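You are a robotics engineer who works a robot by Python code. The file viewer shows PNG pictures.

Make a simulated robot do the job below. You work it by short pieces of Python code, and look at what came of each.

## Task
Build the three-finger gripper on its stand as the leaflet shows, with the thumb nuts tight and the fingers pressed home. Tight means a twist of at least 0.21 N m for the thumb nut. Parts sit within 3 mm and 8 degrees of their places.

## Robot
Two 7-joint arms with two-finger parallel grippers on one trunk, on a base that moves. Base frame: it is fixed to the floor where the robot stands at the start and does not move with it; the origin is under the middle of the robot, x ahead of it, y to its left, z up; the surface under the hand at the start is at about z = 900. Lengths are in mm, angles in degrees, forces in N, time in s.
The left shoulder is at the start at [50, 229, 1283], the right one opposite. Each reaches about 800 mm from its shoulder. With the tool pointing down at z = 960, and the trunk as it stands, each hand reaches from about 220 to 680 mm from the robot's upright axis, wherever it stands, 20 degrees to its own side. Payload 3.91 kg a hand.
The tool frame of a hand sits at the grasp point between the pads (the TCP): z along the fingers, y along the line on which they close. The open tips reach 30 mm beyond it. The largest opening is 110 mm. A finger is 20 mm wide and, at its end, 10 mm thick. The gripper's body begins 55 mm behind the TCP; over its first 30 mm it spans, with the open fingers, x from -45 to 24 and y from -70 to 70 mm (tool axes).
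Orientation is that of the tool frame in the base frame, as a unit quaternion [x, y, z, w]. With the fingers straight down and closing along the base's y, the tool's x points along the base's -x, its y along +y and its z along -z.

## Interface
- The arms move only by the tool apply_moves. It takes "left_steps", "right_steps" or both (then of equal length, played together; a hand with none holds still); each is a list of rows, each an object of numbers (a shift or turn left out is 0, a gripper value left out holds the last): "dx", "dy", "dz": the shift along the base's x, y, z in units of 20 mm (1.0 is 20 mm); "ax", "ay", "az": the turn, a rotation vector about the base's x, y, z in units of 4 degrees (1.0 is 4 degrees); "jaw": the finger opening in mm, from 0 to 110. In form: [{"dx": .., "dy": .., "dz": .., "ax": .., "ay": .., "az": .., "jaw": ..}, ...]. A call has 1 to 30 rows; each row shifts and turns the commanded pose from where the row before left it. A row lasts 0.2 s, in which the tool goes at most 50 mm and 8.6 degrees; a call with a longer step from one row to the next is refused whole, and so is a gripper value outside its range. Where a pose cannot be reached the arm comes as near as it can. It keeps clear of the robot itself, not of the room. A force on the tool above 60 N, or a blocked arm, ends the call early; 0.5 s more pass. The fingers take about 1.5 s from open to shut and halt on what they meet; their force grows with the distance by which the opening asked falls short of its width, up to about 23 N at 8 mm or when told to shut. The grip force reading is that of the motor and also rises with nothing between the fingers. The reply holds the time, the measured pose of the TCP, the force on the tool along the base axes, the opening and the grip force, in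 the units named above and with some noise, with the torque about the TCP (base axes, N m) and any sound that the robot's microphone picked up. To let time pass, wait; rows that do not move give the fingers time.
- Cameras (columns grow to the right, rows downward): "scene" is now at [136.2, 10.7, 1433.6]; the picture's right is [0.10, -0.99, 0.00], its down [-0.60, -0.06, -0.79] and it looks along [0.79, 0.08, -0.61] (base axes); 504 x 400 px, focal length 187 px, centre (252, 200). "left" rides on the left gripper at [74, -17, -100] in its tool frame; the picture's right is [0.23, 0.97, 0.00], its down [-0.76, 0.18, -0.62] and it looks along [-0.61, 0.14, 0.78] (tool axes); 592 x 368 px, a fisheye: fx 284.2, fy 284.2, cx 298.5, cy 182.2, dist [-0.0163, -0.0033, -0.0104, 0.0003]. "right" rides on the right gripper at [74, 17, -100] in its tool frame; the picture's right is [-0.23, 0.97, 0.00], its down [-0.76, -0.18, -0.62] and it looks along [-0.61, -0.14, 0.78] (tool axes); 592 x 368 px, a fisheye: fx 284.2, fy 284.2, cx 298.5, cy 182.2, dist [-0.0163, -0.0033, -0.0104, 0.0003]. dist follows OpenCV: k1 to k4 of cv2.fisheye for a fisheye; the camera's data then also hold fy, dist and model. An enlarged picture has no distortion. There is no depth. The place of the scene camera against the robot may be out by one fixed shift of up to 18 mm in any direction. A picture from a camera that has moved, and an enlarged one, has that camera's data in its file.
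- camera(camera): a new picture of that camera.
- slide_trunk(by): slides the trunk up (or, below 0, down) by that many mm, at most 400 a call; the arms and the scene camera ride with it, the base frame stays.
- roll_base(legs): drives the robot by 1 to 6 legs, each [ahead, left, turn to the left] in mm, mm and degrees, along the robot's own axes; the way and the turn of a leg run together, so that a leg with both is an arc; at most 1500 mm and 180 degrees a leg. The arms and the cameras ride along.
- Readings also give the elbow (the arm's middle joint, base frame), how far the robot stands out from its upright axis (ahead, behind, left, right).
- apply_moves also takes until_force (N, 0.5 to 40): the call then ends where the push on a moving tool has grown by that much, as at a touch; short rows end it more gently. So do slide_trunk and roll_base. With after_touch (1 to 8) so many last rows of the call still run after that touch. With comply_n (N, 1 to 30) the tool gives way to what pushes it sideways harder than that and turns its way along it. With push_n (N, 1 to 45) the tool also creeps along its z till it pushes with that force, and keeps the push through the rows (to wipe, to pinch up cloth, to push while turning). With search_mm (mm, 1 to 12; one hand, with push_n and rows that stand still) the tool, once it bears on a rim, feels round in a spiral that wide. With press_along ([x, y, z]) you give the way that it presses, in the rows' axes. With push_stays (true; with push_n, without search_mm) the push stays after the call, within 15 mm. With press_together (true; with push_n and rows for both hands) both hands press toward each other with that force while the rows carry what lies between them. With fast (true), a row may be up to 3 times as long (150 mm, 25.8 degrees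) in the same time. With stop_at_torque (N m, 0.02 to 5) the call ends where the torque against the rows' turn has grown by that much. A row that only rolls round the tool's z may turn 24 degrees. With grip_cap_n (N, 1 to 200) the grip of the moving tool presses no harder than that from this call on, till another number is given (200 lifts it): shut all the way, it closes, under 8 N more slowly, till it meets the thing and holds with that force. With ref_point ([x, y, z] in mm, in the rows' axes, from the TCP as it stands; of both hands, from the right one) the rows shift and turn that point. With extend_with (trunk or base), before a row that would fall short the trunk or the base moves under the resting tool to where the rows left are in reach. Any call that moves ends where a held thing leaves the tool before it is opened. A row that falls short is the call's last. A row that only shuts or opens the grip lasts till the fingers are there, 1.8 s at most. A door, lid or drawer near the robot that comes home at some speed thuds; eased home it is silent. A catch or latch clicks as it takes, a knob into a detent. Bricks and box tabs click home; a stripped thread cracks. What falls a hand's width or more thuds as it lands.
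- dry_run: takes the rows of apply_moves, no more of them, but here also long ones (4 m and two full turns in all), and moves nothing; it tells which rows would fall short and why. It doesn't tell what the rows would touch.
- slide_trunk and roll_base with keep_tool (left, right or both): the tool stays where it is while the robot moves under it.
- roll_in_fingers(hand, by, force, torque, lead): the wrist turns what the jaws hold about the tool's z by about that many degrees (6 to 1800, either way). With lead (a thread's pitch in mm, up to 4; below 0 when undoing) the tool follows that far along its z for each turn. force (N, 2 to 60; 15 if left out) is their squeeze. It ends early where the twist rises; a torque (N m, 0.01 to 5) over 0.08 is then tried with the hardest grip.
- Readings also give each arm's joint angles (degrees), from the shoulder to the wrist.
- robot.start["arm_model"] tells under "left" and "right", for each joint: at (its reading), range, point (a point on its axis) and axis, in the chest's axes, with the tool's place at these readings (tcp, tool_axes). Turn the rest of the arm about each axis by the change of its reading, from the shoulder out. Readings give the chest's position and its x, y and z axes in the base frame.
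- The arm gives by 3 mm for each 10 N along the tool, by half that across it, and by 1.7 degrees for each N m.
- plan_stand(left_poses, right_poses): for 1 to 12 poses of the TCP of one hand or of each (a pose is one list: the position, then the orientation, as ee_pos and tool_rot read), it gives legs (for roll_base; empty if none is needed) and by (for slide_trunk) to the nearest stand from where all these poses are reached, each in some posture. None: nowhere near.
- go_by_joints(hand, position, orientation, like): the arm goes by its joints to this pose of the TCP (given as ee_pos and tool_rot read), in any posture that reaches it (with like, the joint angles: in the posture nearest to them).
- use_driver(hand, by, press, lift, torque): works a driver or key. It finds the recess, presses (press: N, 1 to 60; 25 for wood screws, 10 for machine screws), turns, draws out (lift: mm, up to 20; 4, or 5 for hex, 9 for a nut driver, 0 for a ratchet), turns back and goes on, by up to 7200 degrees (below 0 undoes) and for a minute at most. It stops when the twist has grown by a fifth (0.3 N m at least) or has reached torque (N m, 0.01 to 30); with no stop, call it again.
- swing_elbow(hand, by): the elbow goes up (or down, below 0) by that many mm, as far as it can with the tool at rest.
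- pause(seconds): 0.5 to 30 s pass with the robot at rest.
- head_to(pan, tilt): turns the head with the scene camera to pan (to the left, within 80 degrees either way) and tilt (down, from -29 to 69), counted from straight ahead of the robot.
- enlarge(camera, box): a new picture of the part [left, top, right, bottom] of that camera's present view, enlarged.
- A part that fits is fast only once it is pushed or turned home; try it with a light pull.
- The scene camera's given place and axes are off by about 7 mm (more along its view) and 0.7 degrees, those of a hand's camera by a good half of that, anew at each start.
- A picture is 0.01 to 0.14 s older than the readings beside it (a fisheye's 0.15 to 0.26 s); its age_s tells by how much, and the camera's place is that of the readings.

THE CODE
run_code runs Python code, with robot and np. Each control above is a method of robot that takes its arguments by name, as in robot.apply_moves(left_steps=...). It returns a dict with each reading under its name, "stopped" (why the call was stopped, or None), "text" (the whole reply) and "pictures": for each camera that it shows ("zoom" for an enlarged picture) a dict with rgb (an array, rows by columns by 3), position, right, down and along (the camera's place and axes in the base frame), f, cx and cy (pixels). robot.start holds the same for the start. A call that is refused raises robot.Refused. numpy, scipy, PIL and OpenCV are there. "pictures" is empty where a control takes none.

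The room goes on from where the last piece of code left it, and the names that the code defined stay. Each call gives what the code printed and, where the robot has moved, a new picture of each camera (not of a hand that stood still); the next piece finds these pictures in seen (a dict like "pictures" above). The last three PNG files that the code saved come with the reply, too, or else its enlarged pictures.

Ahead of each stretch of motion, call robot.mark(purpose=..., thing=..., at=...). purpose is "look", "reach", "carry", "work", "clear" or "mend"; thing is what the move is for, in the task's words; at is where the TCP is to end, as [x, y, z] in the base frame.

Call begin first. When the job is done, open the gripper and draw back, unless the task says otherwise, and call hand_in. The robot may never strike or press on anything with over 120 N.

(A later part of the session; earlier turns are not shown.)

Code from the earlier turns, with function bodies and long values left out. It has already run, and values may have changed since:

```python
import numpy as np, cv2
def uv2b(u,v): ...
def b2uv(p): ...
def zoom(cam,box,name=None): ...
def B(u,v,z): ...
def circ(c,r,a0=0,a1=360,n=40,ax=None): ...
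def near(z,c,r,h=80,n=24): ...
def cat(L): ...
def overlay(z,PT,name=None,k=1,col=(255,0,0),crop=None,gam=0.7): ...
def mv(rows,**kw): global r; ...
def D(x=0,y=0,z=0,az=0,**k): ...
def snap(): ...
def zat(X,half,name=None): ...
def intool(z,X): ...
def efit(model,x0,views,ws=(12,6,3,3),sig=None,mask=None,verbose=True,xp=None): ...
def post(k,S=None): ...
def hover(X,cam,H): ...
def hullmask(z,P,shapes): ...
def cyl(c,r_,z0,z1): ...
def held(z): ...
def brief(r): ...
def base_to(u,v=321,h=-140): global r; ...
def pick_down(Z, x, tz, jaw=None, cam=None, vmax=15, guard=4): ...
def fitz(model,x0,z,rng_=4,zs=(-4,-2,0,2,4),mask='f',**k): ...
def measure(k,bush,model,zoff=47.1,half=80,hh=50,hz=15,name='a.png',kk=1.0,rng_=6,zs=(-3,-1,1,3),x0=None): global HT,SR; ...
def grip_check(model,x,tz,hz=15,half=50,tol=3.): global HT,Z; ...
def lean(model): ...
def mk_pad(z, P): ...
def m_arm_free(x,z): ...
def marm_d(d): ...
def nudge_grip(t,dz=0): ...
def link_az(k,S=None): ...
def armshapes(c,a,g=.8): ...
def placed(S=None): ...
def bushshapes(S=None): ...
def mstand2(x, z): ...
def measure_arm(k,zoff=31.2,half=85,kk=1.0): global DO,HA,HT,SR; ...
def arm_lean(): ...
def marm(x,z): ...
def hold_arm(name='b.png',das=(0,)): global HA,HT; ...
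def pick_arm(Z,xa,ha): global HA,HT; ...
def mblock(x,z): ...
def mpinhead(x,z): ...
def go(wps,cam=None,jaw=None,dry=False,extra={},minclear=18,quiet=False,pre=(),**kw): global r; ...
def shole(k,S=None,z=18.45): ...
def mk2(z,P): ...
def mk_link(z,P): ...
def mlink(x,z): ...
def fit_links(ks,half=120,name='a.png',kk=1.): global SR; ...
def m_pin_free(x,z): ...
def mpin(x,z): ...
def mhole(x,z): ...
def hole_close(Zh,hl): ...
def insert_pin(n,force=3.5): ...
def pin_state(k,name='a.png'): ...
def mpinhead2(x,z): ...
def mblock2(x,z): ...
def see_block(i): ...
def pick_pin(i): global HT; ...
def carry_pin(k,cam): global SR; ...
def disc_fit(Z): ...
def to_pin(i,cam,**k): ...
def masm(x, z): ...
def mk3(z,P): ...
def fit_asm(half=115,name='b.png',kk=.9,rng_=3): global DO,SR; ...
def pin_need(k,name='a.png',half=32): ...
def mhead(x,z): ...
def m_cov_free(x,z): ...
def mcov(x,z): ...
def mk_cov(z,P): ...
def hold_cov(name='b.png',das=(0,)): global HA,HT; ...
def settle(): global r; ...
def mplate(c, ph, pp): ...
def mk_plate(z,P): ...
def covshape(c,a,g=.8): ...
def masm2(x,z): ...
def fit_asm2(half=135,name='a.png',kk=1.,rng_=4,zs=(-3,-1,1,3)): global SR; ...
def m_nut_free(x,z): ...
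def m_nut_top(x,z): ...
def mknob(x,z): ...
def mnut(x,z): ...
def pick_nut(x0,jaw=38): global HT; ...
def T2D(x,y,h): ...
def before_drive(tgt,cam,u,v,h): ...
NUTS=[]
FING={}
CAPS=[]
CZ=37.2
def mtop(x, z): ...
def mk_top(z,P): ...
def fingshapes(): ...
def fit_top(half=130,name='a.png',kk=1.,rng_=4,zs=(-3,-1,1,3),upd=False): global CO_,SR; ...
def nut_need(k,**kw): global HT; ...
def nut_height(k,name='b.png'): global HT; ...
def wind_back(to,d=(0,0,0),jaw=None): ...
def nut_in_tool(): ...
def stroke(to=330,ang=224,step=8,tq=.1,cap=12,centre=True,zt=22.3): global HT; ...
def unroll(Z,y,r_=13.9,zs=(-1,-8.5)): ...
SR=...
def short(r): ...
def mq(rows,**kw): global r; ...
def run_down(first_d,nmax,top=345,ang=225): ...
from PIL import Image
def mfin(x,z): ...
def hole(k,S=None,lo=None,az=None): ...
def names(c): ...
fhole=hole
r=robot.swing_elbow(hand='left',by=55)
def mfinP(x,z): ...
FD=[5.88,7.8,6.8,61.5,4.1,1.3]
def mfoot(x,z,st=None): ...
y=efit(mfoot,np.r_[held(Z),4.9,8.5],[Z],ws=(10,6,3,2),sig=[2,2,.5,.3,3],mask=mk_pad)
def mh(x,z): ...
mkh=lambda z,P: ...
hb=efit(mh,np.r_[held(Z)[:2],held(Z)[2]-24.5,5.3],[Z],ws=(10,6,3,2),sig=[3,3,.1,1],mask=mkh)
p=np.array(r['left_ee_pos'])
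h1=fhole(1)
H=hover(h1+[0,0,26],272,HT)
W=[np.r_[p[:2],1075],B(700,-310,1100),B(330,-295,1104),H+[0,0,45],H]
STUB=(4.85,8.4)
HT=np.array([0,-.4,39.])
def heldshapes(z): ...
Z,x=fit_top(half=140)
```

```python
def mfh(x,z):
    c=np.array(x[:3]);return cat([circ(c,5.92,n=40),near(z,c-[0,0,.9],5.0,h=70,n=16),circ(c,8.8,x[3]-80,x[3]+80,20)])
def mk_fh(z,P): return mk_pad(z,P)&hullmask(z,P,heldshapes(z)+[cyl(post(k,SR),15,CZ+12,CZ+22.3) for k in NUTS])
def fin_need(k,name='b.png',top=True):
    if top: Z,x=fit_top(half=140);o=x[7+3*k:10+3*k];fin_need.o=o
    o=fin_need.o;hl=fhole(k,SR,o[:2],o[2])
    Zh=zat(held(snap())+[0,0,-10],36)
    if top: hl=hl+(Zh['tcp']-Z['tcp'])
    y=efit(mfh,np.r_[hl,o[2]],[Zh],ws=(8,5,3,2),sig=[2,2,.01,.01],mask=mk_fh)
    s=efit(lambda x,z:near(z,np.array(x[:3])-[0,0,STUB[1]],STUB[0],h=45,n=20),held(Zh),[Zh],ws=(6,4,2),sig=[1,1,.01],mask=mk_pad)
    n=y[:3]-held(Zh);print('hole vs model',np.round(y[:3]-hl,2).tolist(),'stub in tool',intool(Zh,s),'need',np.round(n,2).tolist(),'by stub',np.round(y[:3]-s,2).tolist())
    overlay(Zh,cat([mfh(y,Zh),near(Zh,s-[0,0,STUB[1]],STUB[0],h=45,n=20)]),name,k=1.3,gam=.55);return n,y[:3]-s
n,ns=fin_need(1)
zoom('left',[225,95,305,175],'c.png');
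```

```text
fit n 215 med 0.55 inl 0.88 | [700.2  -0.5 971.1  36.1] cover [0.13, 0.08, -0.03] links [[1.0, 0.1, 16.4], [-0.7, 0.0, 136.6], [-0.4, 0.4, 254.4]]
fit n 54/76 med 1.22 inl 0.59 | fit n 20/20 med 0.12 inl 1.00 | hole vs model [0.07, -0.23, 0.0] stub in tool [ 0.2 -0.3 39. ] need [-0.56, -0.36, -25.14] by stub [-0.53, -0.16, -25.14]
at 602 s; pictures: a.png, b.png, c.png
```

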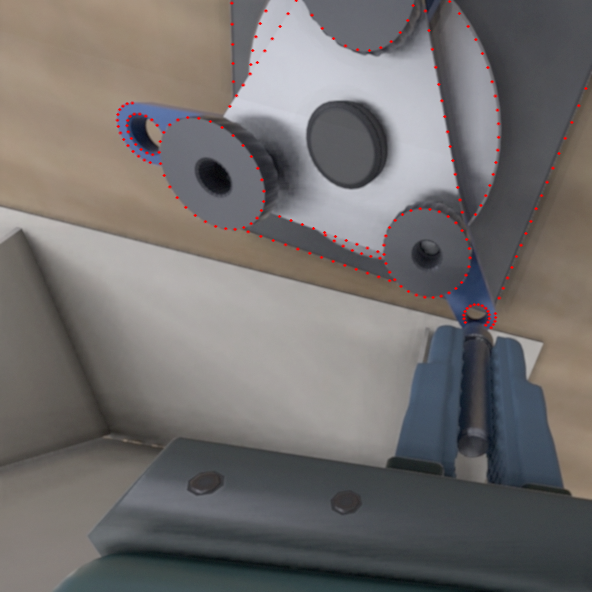

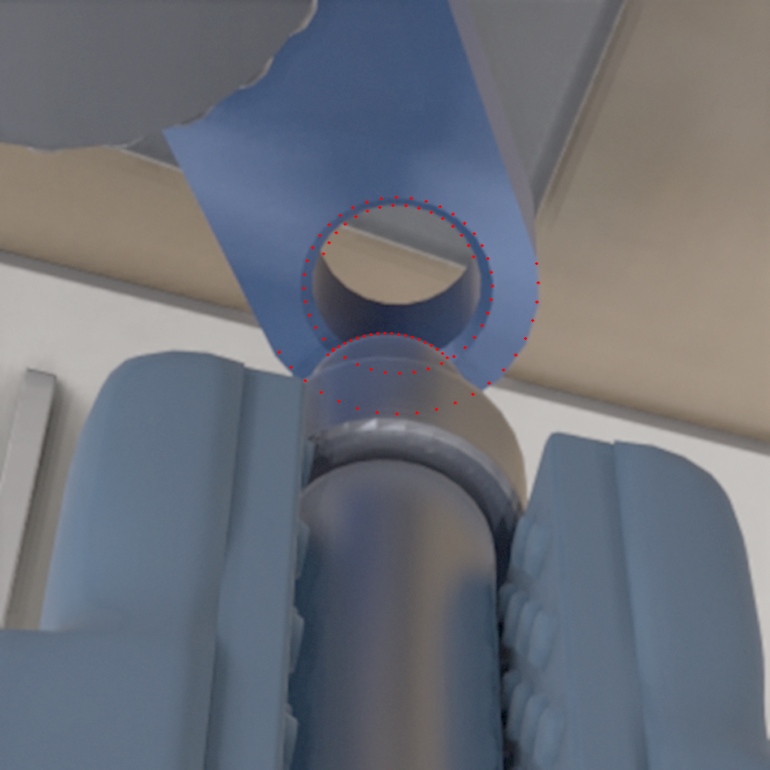

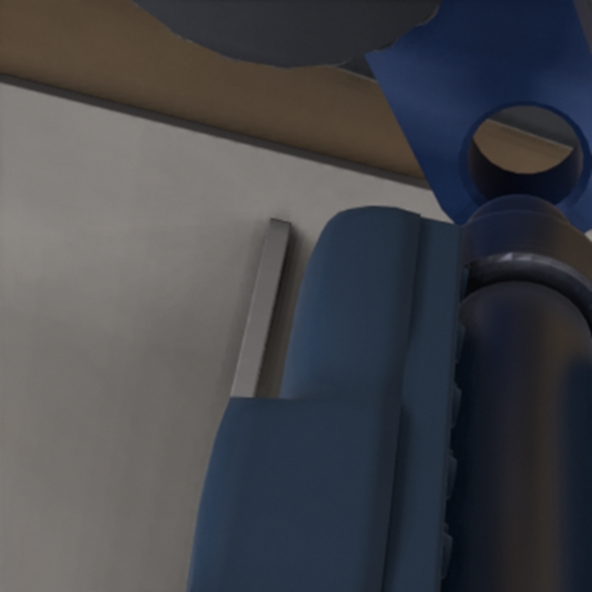

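```python
mv([D(-.4,-.15,-3),D(-.3,-.1,-5),D(z=-4)]+[D(z=-2)]*7,until_force=6,comply_n=2);settle();print(short(r))
def fin_gap(k,name='b.png'):
    global HT
    Z,x=fit_top(half=140);o=x[7+3*k:10+3*k];hl=fhole(k,SR,o[:2],o[2])
    Zf=zat(held(Z)+[0,0,30],85)
    y=efit(lean(mfin),np.r_[held(Zf),0,0],[Zf],ws=(6,4,3,2,2),sig=[1,1,3,1,1],mask=mk_pad);HT=intool(Zf,y[:3])
    print('held',HT,'lean',y[3:],'collar over arm',np.round(y[:3]-Zf['tcp']-(hl-Z['tcp']),2).tolist())
    Zh=zat(held(Z)+[0,0,-2],32);overlay(Zh,circ(hl+Zh['tcp']-Z['tcp'],8,n=40),name,gam=.5)
fin_gap(1)
```

```text
t604.4 tcp [ 637.5   42.5 1031.7] cam 272.2 tilt [0.2 0. ] F [2.0, -0.7, 4.7] T [0.02, -0.08, 0.01] open 11.2 grip 23.0 q [88, 23, -99, 62, -87, 81, 75] elb 1267 ch 1280
  >> ['heard: snap']
cam 272 z 1031.7 F [2.8, -0.8, 2.8] Tz -0.02 open 11.2 elb 1267 
fit n 170 med 0.46 inl 0.80 | [699.8  -0.9 970.7  36.2] cover [0.22, 0.2, -0.18] links [[1.1, 0.1, 16.4], [-0.7, 0.0, 138.0], [-0.4, 0.4, 254.4]]
fit n 54/116 med 0.52 inl 0.72 | held [ 0.  -0.2 38.9] lean [0.2 0.2] collar over arm [1.29, -0.11, 2.1]
at 605 s; pictures: scene, left, a.png, b.png
```

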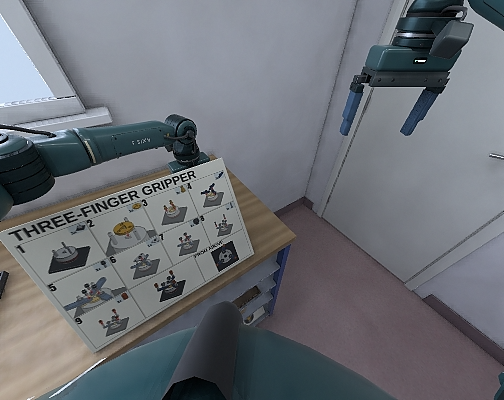

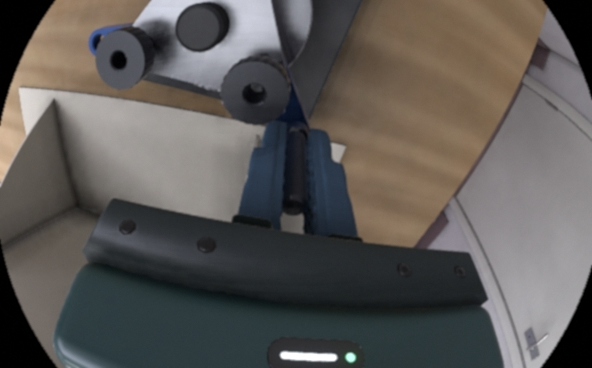

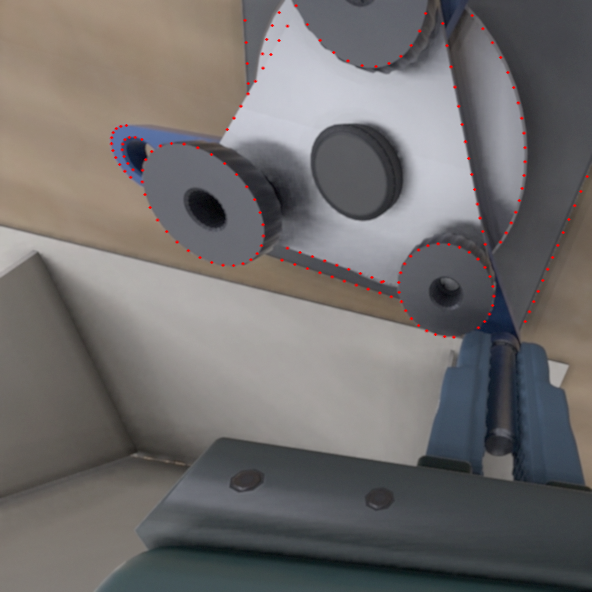

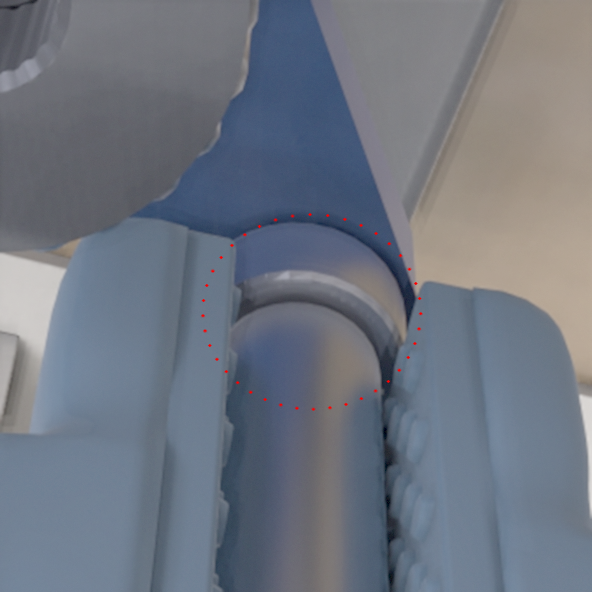

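```python
robot.mark(purpose='work',thing='finger',at=[637,42,1028])
mv([D()]*7,push_n=20);print(short(r))
fin_gap(1)
```

```text
t606.5 tcp [ 637.1   42.6 1031.2] cam 272.4 tilt [ 0.1 -0.4] F [3.7, -1.1, 19.8] T [-0.03, -0.27, 0.0] open 11.2 grip 23.3 q [88, 23, -99, 62, -87, 81, 76] elb 1266 ch 1280
cam 272 z 1031.2 F [3.7, -1.1, 19.8] Tz 0.0 open 11.2 elb 1266 
fit n 172 med 0.48 inl 0.84 | [699.5  -0.2 969.8  36.1] cover [0.17, 0.16, -0.16] links [[1.1, 0.1, 16.3], [-0.7, 0.0, 138.0], [-0.4, 0.4, 254.4]]
fit n 53/116 med 0.93 inl 0.66 | held [ 0.6 -0.4 37.6] lean [0.1 0.2] collar over arm [1.3, -0.78, 3.04]
at 607 s; pictures: scene, a.png, b.png
```

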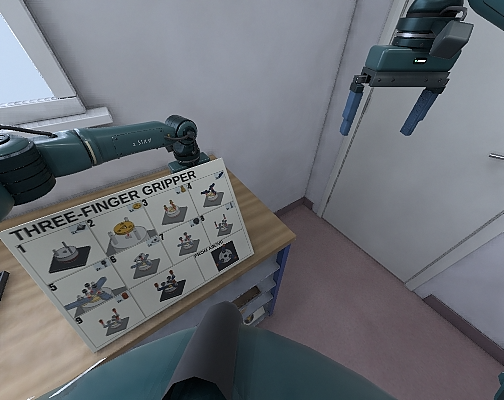

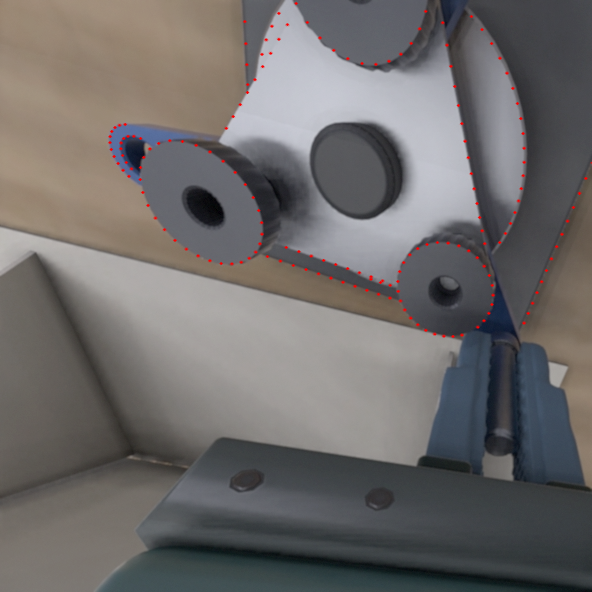

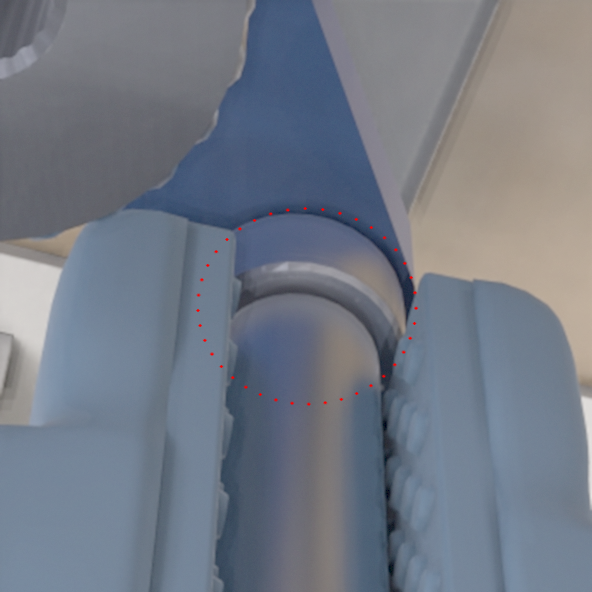

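```python
mv([D(z=1.5)]*3+[D()]*3);print(short(r))
```

```text
t607.8 tcp [ 637.2   42.5 1031.4] cam 272.3 tilt [ 0.1 -0.1] F [1.3, -0.7, 10.1] T [-0.08, -0.12, 0.0] open 11.2 grip 23.1 q [88, 23, -99, 62, -87, 81, 76] elb 1268 ch 1280
cam 272 z 1031.4 F [1.3, -0.7, 10.1] Tz 0.0 open 11.2 elb 1268
at 608 s; pictures: scene
```

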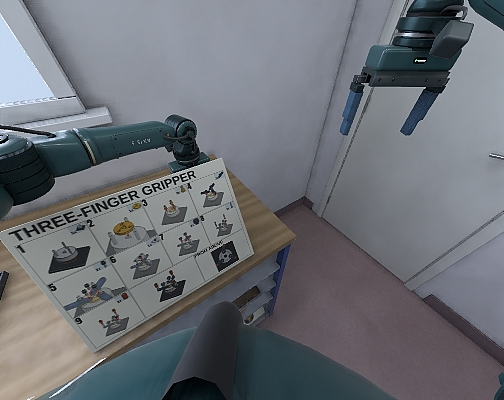

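```python
mq([D(z=1.5)]*3+[D()]*2);print(short(r))
for i in range(4):
    if r['left_contact_force'][2]<-2.5: break
    mq([D(z=1)]+[D()]*2);print(short(r))
Image.fromarray(np.zeros((8,8,3),np.uint8)).save('z.png')
```

```text
cam 272 z 1031.6 F [-0.2, -2.7, 3.0] Tz -0.02 open 11.2 elb 1268 
cam 272 z 1031.6 F [0.7, -2.5, 2.1] Tz -0.03 open 11.2 elb 1268 
cam 272 z 1031.7 F [1.6, -2.4, 0.5] Tz -0.02 open 11.2 elb 1268 
cam 272 z 1031.7 F [2.2, -3.7, -0.6] Tz 0.03 open 11.2 elb 1270 
cam 272 z 1031.7 F [0.4, -3.2, -3.5] Tz -0.04 open 11.2 elb 1270
at 612 s; pictures: scene, z.png
```

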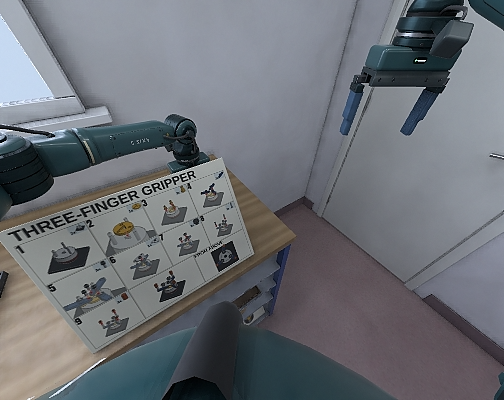

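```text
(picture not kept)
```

```python
FING[1]=True
def fingshapes(): return [s for k in FING for s in (cyl(fhole(k),8.5,0,7.5),cyl(fhole(k),6.5,0,63))]+[cyl(fhole(k),10,38,70) for k in CAPS]
def heldshapes(z): return []
fB=np.array([1276.6,116.3,922.8]);fA=np.array([1232.3,110.6,922.8])
p=np.array(r['left_ee_pos'])
robot.mark(purpose='clear',thing='finger',at=[637,42,1100])
mq([D(jaw=25)]);print(short(r))
robot.mark(purpose='reach',thing='finger',at=[1277,116,962])
p=np.array(r['left_ee_pos'])
W=[p+[0,0,70],B(330,-295,1106),B(700,-310,1100),np.r_[fB[:2],1075],np.r_[fB[:2],1030]]
go(W,cam=274,jaw=26,blend=14);settle();print(short(r))
Z=zat(fB+[0,0,32],55);x=fitz(mfin,fB,Z,6,zs=(-3,0,3));print(x,intool(Z,x));overlay(Z,mfin(x,Z),'a.png')
```

```text
cam 272 z 1031.3 F [0.8, -1.0, 0.1] Tz -0.02 open 25.6 elb 1270 
21 rows; arm clear 45 hand clear 35 short 0.0 q end [  95.   97. -107.   62.  -85.   79.    4.]
t617.4 tcp [1275.8  114.7 1032.8] cam 273.7 tilt [0.2 0. ] F [-0.4, 0.0, -0.6] T [-0.01, 0.02, -0.01] open 25.6 grip 0.0 q [87, 97, -98, 63, -84, 80, 4] elb 1273 ch 1275
cam 274 z 1032.8 F [0.2, 0.3, 0.3] Tz 0.04 open 25.6 elb 1274 
fit n 113 med 0.55 inl 0.76 | [1277.1  114.2  924.1] [  0.9  -0.9 108.3]
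at 618 s; pictures: scene, left, a.png
```

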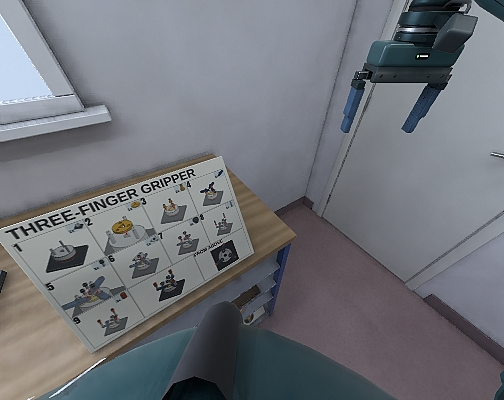

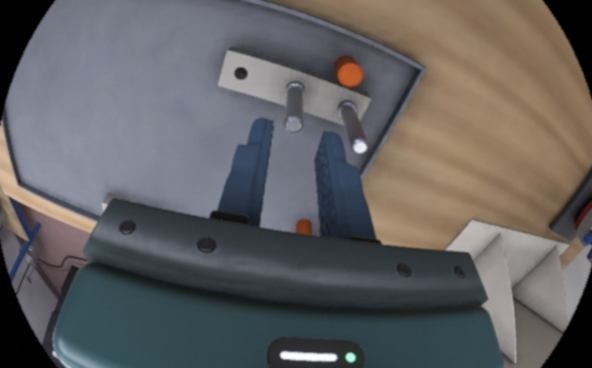

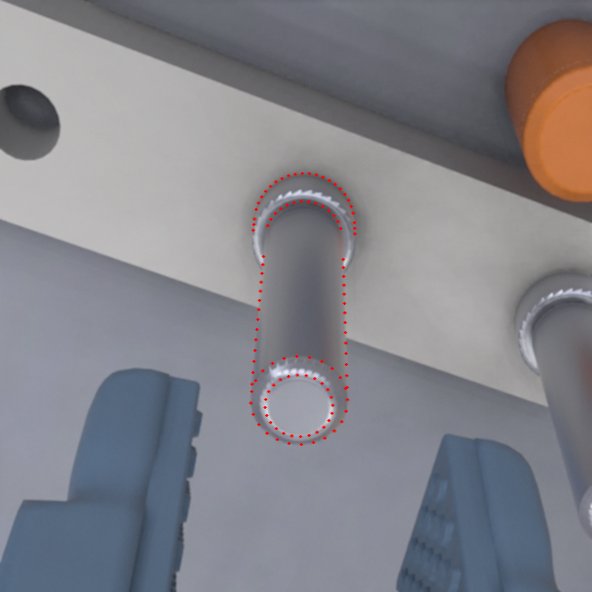

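```python
FD=[6.0,7.96,6.95,62.7,4.18,1.33];STUB=(4.95,8.6)
def pick_fin(x0):
    global HT
    Z=zat(x0+[0,0,32],55);x=fitz(mfin,x0,Z,6,zs=(-5,-2,1));print(x,intool(Z,x))
    if efit.q[2]<.65: overlay(Z,mfin(x,Z),'a.png');return False
    pick_down(Z,x,40.5,jaw=26,vmax=20);settle()
    if r['stopped']: return False
    Z=zat(x+[0,0,32],85);x=fitz(mfin,x,Z,4,zs=(-2,0,2));t=intool(Z,x);print(x,t);overlay(Z,mfin(x,Z),'a.png',k=.8)
    if efit.q[2]<.6 or np.hypot(*t[:2])>4 or not 38<t[2]<46: return False
    dz=40.8-t[2];nudge_grip(t,dz if abs(dz)>.9 else 0);settle()
    Z=zat(x+[0,0,32],85)
    y=efit(lean(mfin),np.r_[Z['tcp']+Z['R']@[0,0,41],0,0],[Z],ws=(8,5,3,2,2),sig=[3,3,3,2,2],mask=mk_pad);HT=intool(Z,y[:3]);print(y,'held',HT)
    overlay(Z,lean(mfin)(y,Z),'b.png',k=1);return 10<r['left_opening']<13
ZC5=zat([1247,79,920],32)
print(pick_fin(x),short(r))
```

```text
fit n 113 med 0.57 inl 0.76 | [1276.4  115.6  919.8] [ -0.7  -0.6 112.6]
t621.2 tcp [1277.4  117.3  959.7] cam 273.8 tilt [0.2 0. ] F [0.0, 0.0, 0.0] T [0.04, 0.0, 0.01] open 25.6 grip 0.1 q [78, 92, -108, 58, -73, 66, 0] elb 1268 ch 1275
fit n 112 med 0.56 inl 0.75 | [1277.3  116.7  920. ] [-0.2  0.3 39. ]
t622.4 tcp [1277.6  118.1  961.2] cam 273.7 tilt [0.2 0. ] F [-0.3, -0.3, -0.3] T [0.0, 0.01, 0.01] open 11.3 grip 22.9 q [79, 92, -108, 58, -73, 66, 0] elb 1271 ch 1275
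fit n 55/116 med 0.75 inl 0.67 | [1277.9  118.2  918.2   -0.5   -0.5] held [-0.4 -0.1 41.3]
True cam 274 z 961.2 F [0.0, 0.9, -0.3] Tz -0.01 open 11.2 elb 1271
at 623 s; pictures: scene, left, a.png, b.png
```

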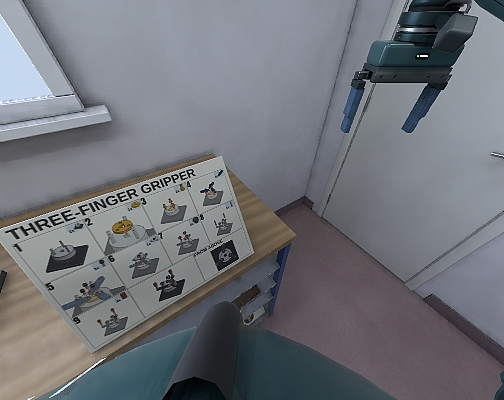

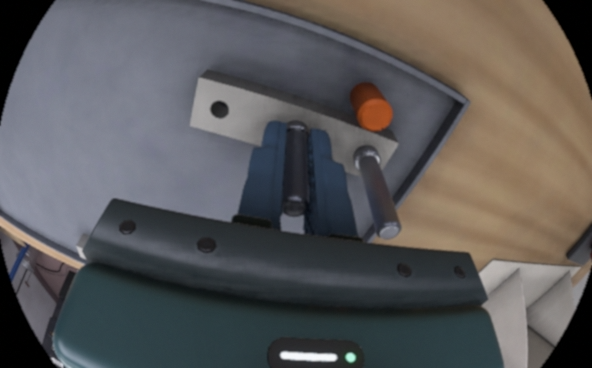

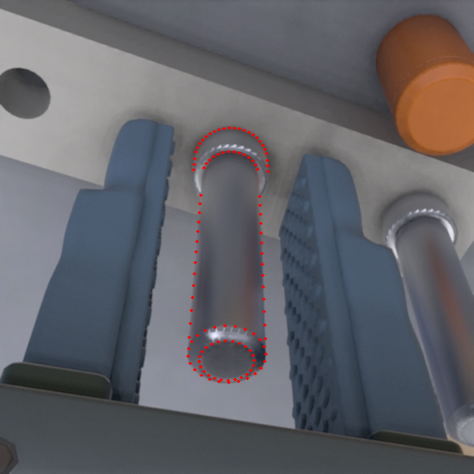

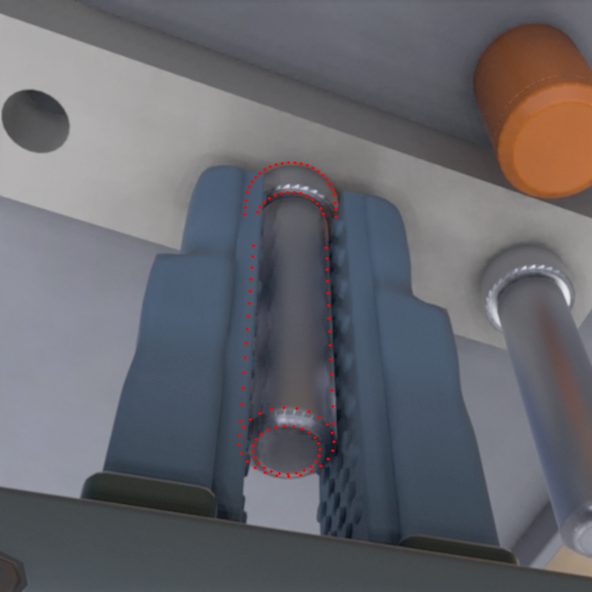

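```python
x_,y_,hh=r['robot x, y, heading'];print(b2uv((x_,y_)),hh-11.2)
h2=fhole(2);tgt=np.r_[h2[:2],1103]
p0,c0=before_drive(tgt,265,372,315,-129);print(p0,c0)
p=np.array(r['left_ee_pos'])
W=[np.r_[p[:2],1078],B(700,-330,1103),p0]
pre=[D(z=2),D(z=6),D(z=9)]
rows=go(W,cam=c0,dry=True,blend=25,pre=pre)
print(r['stands out'])
for u,v,h in [(372,315,-129),(380,315,-129),(372,315,-124.7),(360,315,-124.7),(421,316,-135)]:
    T=T2D(*uv2b(u,v),h+11.2);sh=b2uv((T@np.array([50,229,0,1]))[:2])
    print((u,v,h),sh,{n:round(np.hypot(*(np.array(b2uv(q[:2]))-sh))) for n,q in dict(F2=h2,F1=fhole(1),F0=fhole(0),fA=fA,cC=(1247,79),cA=(1189.6,265),cB=(1279.5,344)).items()})
```

```text
[420.7 315.9] -124.7
hand starts at [ 357.4 -389.8] least room on the drive 159
[ 792.3  -61.9 1103. ] 269.3
18 rows; arm clear 58 hand clear 119 short 0.0 q end [ 91.  33. -88.  43. -92.  93.  44.]
[527.0, 295.0, 808.0, 499.0]
(372, 315, -129) [518.5 132. ] {'F2': 579, 'F1': 488, 'F0': 455, 'fA': 533, 'cC': 566, 'cA': 403, 'cB': 452}
(380, 315, -129) [526.5 132. ] {'F2': 583, 'F1': 493, 'F0': 458, 'fA': 529, 'cC': 561, 'cA': 398, 'cB': 445}
(372, 315, -124.7) [531.8 143.5] {'F2': 595, 'F1': 505, 'F0': 471, 'fA': 535, 'cC': 568, 'cA': 402, 'cB': 446}
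(360, 315, -124.7) [519.8 143.5] {'F2': 590, 'F1': 498, 'F0': 467, 'fA': 542, 'cC': 575, 'cA': 411, 'cB': 456}
(421, 316, -135) [547.6 118.7] {'F2': 581, 'F1': 496, 'F0': 455, 'fA': 506, 'cC': 539, 'cA': 373, 'cB': 420}
at 623 s; pictures: scene
```

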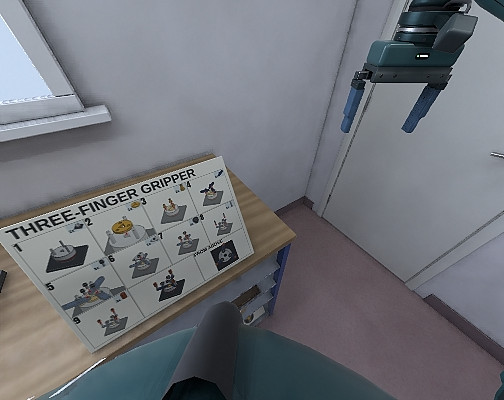

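```python
def heldshapes(z): return [cyl(held(z),5.3,-9.8,0),cyl(held(z),8.3,0,7.3),cyl(held(z),6.3,7,63)]
robot.mark(purpose='carry',thing='finger',at=[692,-78,1031])
go(W,cam=c0,blend=25,pre=pre)
base_to(372,315,-129);settle()
Z,x=fit_top(half=150,rng_=8);print(intool(Z,fhole(2)))
```

```text
18 rows; arm clear 58 hand clear 119 short 0.0 q end [ 91.  33. -88.  43. -92.  93.  44.]
t627.6 tcp [ 790.8  -60.9 1104.2] cam 269.3 tilt [-0.1 -0.1] F [0.6, 0.0, -2.1] T [0.02, 0.03, 0.01] open 11.2 grip 23.0 q [90, 33, -87, 43, -92, 92, 44] elb 1284 ch 1278
t628.9 tcp [ 688.2  -73.8 1103.9] cam 264.8 tilt [-0.1  0.1] F [-0.7, 0.2, -0.9] T [0.01, -0.03, 0.0] open 11.2 grip 23.1 q [90, 33, -87, 43, -92, 92, 44] elb 1280 ch 1278
  base [370.  319.6] -128.9
fit n 210 med 0.34 inl 0.85 | [700.8  -2.1 971.4  36.3] cover [-0.13, -0.11, -0.33] links [[0.3, -0.1, 17.4], [-0.7, 0.0, 138.0], [-0.3, 0.9, 253.9]]
[  2.6  -3.4 114. ]
at 629 s; pictures: scene, right, left, a.png
```

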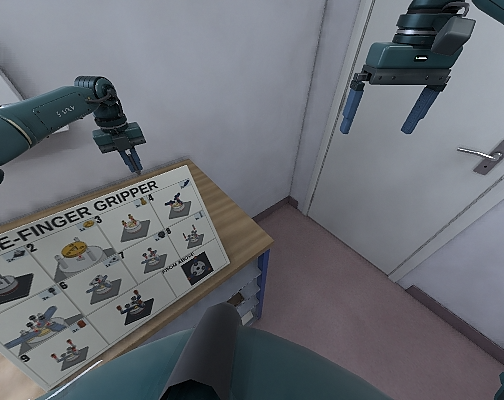

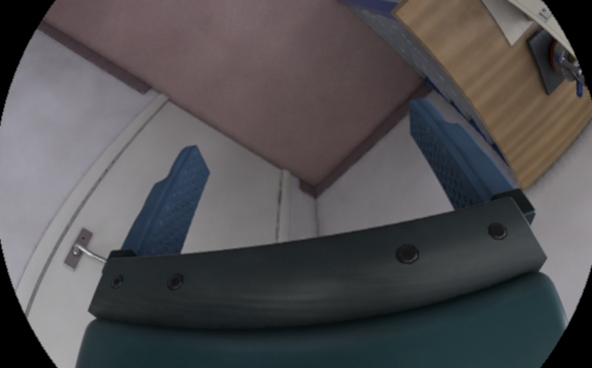

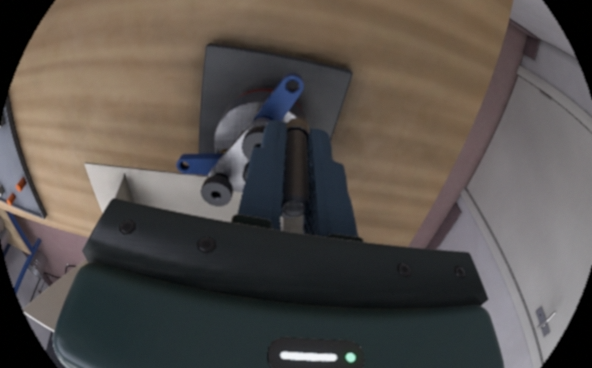

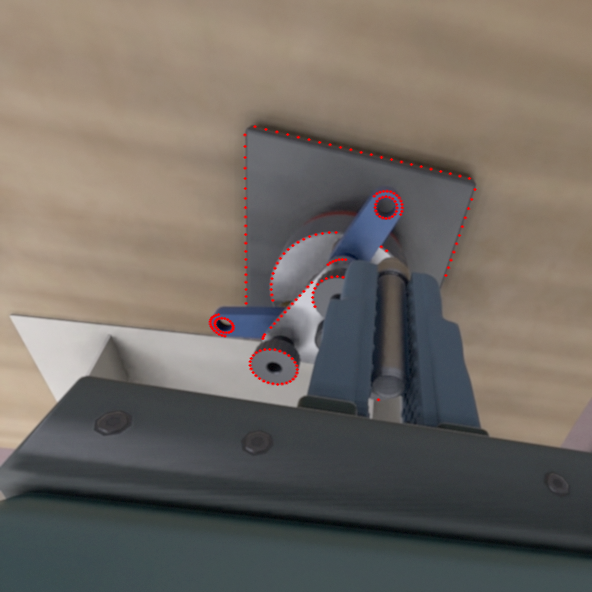

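```python
o=x[13:16];hl=fhole(2,SR,o[:2],o[2]);d=hl-held(Z);print(d)
p=np.array(r['left_ee_pos'])
rows=go([p+[d[0],d[1],-30],p+d+[0,0,-8]],dry=True,vmax=20,blend=10)
if rows:
    go([p+[d[0]*.9,d[1]*.9,-25],p+d+[0,0,23]],vmax=20,blend=10,quiet=True);settle()
    n,ns=fin_need(2)
zoom('right',[520,20,592,110],'c.png');
```

```text
[  3.1  -2.1 -72.7]
7 rows; arm clear 22 hand clear 157 short 0.0 q end [ 83.  32. -88.  41. -93.  84.  42.]
t630.9 tcp [ 693.7  -77.6 1055.5] cam 264.8 tilt [-0.2  0.2] F [-0.9, 0.0, -0.4] T [0.02, 0.0, 0.0] open 11.2 grip 23.2 q [86, 33, -87, 42, -93, 88, 43] elb 1259 ch 1278
fit n 119 med 0.30 inl 0.92 | [701.2  -1.8 970.5  36.3] cover [-0.31, 0.03, -0.07] links [[0.3, -0.0, 19.2], [-0.7, 0.0, 138.0], [-0.2, 1.2, 253.7]]
fit n 63/76 med 0.75 inl 0.75 | fit n 20/20 med 0.14 inl 1.00 | hole vs model [-0.06, 0.17, 0.0] stub in tool [-0.5  0.3 41.3] need [-1.08, 0.9, -23.4] by stub [-0.71, 0.87, -23.4]
at 631 s; pictures: scene, left, a.png, b.png, c.png
```

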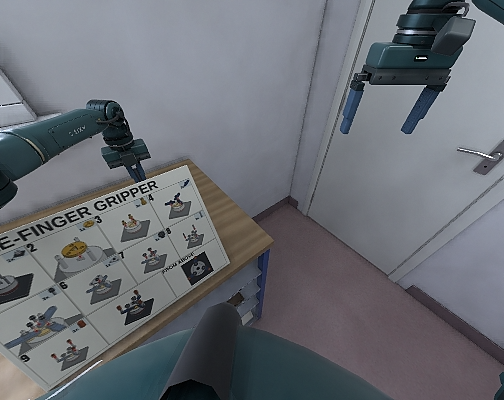

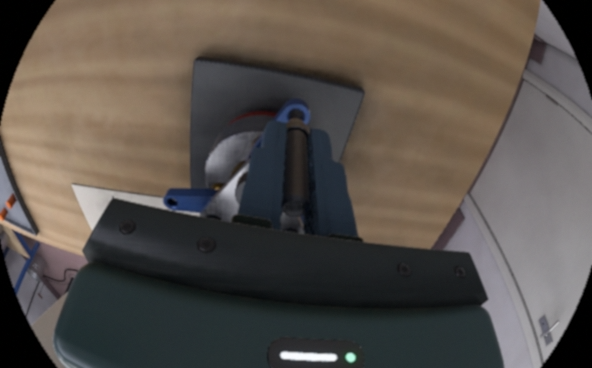

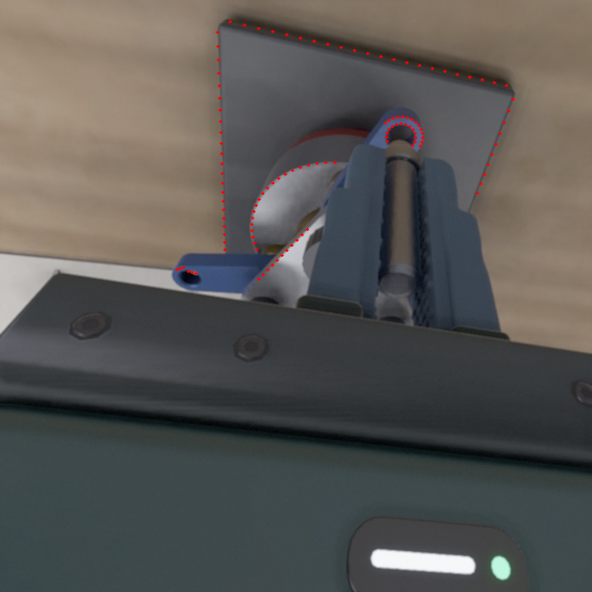

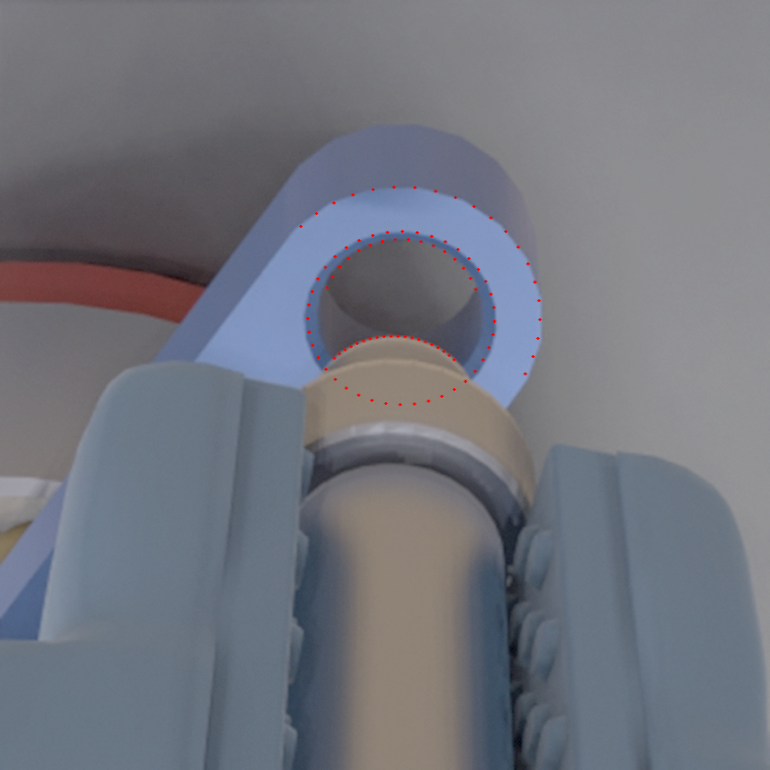

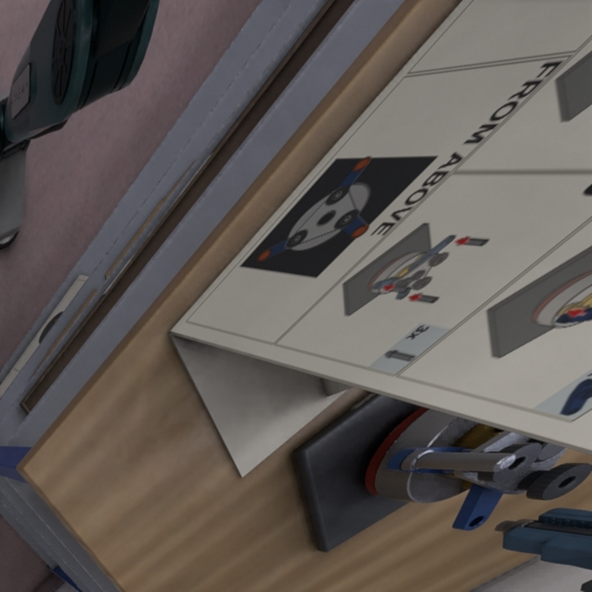

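```python
r=robot.swing_elbow(hand='left',by=45);brief(r)
n,ns=fin_need(2)
p=np.array(r['left_ee_pos']);rows=go([p+n+[0,0,-8]],dry=True,vmax=20)
```

```text
t632.7 tcp [ 694.   -76.4 1054.2] cam 264.8 tilt [-0.2  0.1] F [-0.4, 0.3, -0.3] T [-0.02, 0.02, -0.02] open 11.2 grip 23.3 q [96, 31, -116, 42, -69, 79, 42] elb 1297 ch 1277
fit n 127 med 0.33 inl 0.91 | [701.   -2.1 969.8  36.4] cover [-0.35, -0.02, -0.03] links [[0.4, -0.0, 18.1], [-0.7, 0.0, 138.0], [-0.2, 1.1, 253.6]]
fit n 63/76 med 0.79 inl 0.73 | fit n 20/20 med 0.15 inl 1.00 | hole vs model [0.0, 0.17, 0.0] stub in tool [-0.5  0.3 41.3] need [0.17, 1.06, -23.86] by stub [0.54, 1.03, -23.86]
4 rows; arm clear 59 hand clear 160 short 0.0 q end [  93.   31. -116.   42.  -69.   75.   41.]
at 633 s; pictures: scene, a.png, b.png
```

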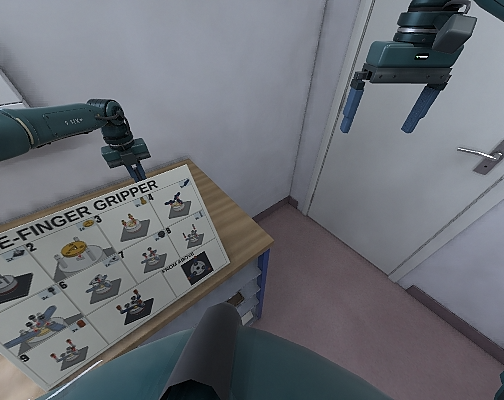

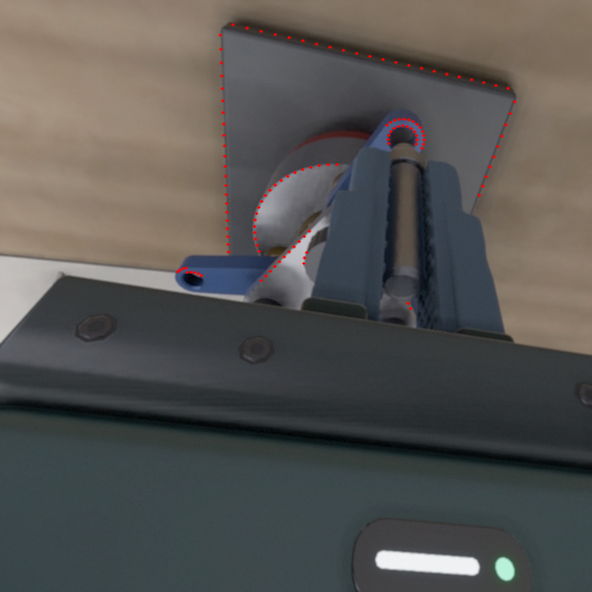

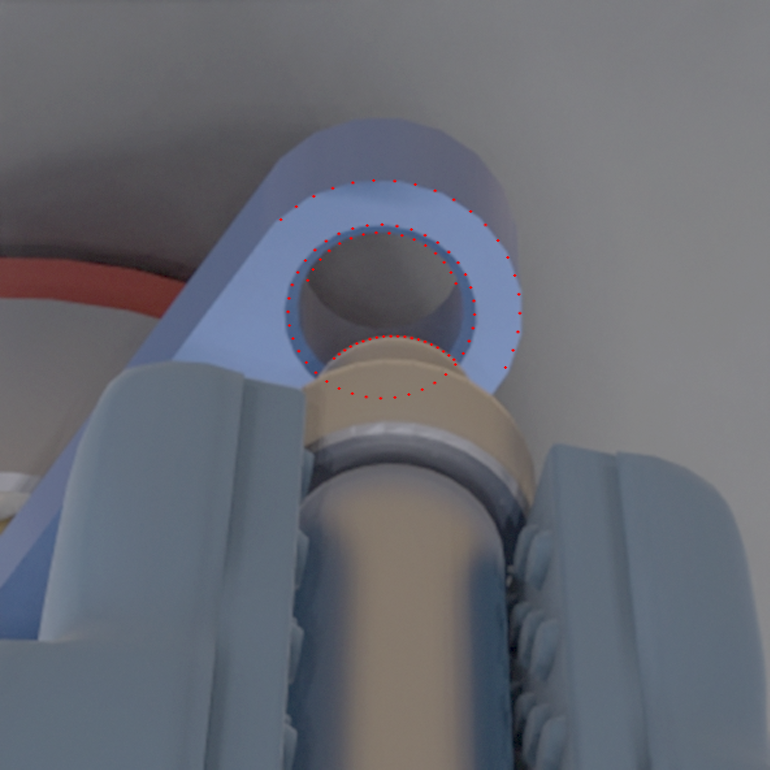

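```python
z0=r['left_ee_pos'][2]
mv([D(.25,.8,-3),D(.15,.4,-5),D(z=-3)]+[D(z=-2)]*8,until_force=7,comply_n=2);print(short(r),z0-r['left_ee_pos'][2])
Zh=zat(held(snap())+[0,0,-2],32,'b.png')
```

```text
t635.4 tcp [ 693.1  -75.7 1028.4] cam 264.8 tilt [-0.2  0.2] F [-2.5, 0.9, 0.4] T [0.03, 0.05, 0.01] open 11.2 grip 22.8 q [93, 31, -116, 42, -70, 76, 41] elb 1281 ch 1277
  >> ['heard: snap']
cam 265 z 1028.4 F [-2.5, 0.9, 0.4] Tz 0.01 open 11.2 elb 1281  25.799999999999955
at 635 s; pictures: scene, left, b.png
```

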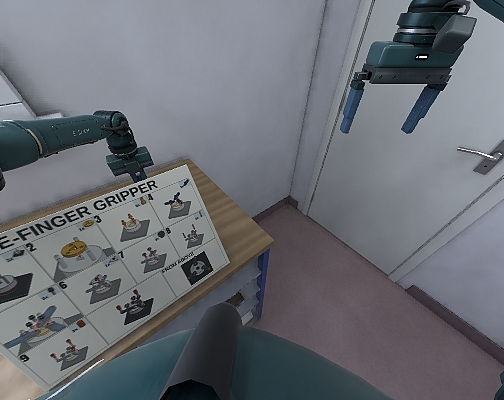

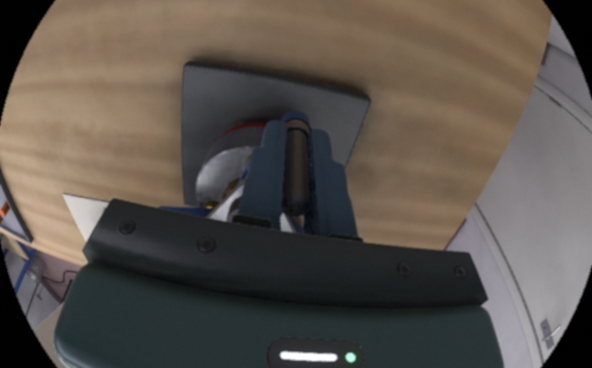

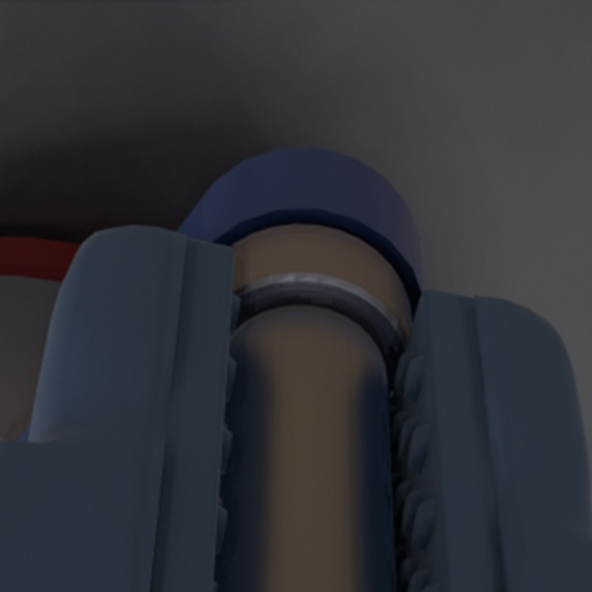

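```python
def press_home(f=15):
    z0=r['left_ee_pos'][2]
    mv([D()]*6,push_n=f);z1=r['left_ee_pos'][2];F=r['left_contact_force'][2]
    mv([D(z=2)]*4+[D(z=1.5)]+[D()]*2)
    for i in range(3):
        if r['left_contact_force'][2]<-2: break
        mq([D(z=1.2)]+[D()]*2);print(short(r))
    print('sank',round(z0-z1,1),'under',F,'; pull',r['left_contact_force'][2],'rose',round(r['left_ee_pos'][2]-z1,1))
robot.mark(purpose='work',thing='finger',at=[693,-76,1028])
press_home()
Zh=zat(held(snap())+[0,0,-2],32,'b.png')
```

```text
t636.9 tcp [ 693.1  -75.9 1028.1] cam 265.0 tilt [-0.1 -0.1] F [-0.5, 1.7, 13.3] T [0.16, -0.08, -0.01] open 11.2 grip 22.8 q [93, 31, -115, 41, -70, 76, 41] elb 1282 ch 1277
t638.4 tcp [ 693.4  -75.8 1028.3] cam 265.0 tilt [-0.2 -0.3] F [-3.0, -1.0, -1.9] T [-0.09, 0.02, 0.03] open 11.2 grip 23.0 q [93, 31, -116, 43, -70, 76, 42] elb 1281 ch 1276
cam 265 z 1028.4 F [-3.4, -0.7, -2.8] Tz 0.06 open 11.2 elb 1285 
sank 0.3 under 13.3 ; pull -2.8 rose 0.3
at 639 s; pictures: scene, b.png
```

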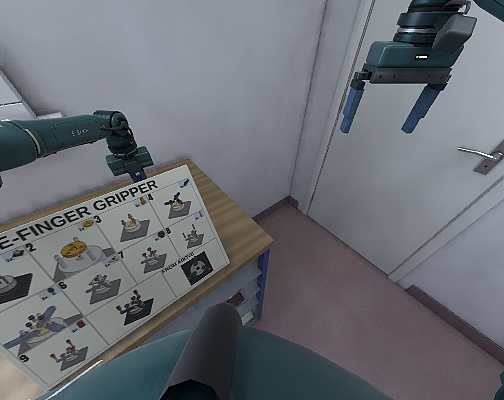

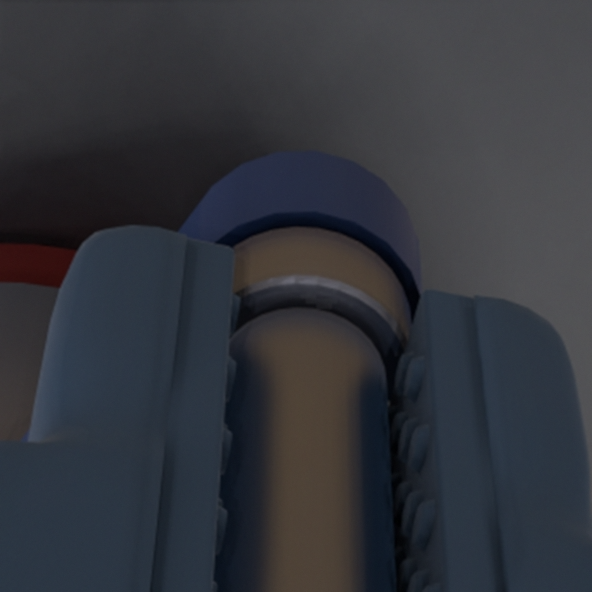

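```python
FING[2]=True
def heldshapes(z): return []
robot.mark(purpose='clear',thing='finger',at=[693,-76,1098])
mq([D(jaw=25)]);print(short(r))
robot.mark(purpose='reach',thing='finger',at=[1232,111,961])
fA=np.array([1232.8,111.5,920])
p=np.array(r['left_ee_pos'])
W=[p+[0,0,72],B(700,-340,1100),np.r_[fA[:2],1075],np.r_[fA[:2],1028]]
if go(W,cam=274,jaw=26,blend=14):
    settle();print(short(r))
    Z=zat(fA+[0,0,32],55);x=fitz(mfin,fA,Z,7,zs=(-3,0,3));print(x,intool(Z,x));overlay(Z,mfin(x,Z),'a.png')
    ZC6=zat([1247,79,920],32,'b.png')
```

```text
cam 265 z 1028.0 F [-0.4, 0.2, -1.4] Tz -0.02 open 25.6 elb 1286 
19 rows; arm clear 67 hand clear 127 short 0.0 q end [ 124.  108. -118.   63. -100.   89.    1.]
t644.3 tcp [1234.2  110.8 1030. ] cam 273.8 tilt [-0.3  0.2] F [-0.7, -0.6, 0.1] T [-0.02, 0.04, 0.01] open 25.6 grip 0.1 q [124, 107, -119, 62, -100, 88, 0] elb 1234 ch 1283
cam 274 z 1030.4 F [0.3, 0.3, 0.7] Tz 0.01 open 25.6 elb 1234 
fit n 111 med 0.79 inl 0.78 | [1232.1  110.1  919.5] [  0.3   1.4 110.6]
at 645 s; pictures: scene, left, a.png, b.png
```

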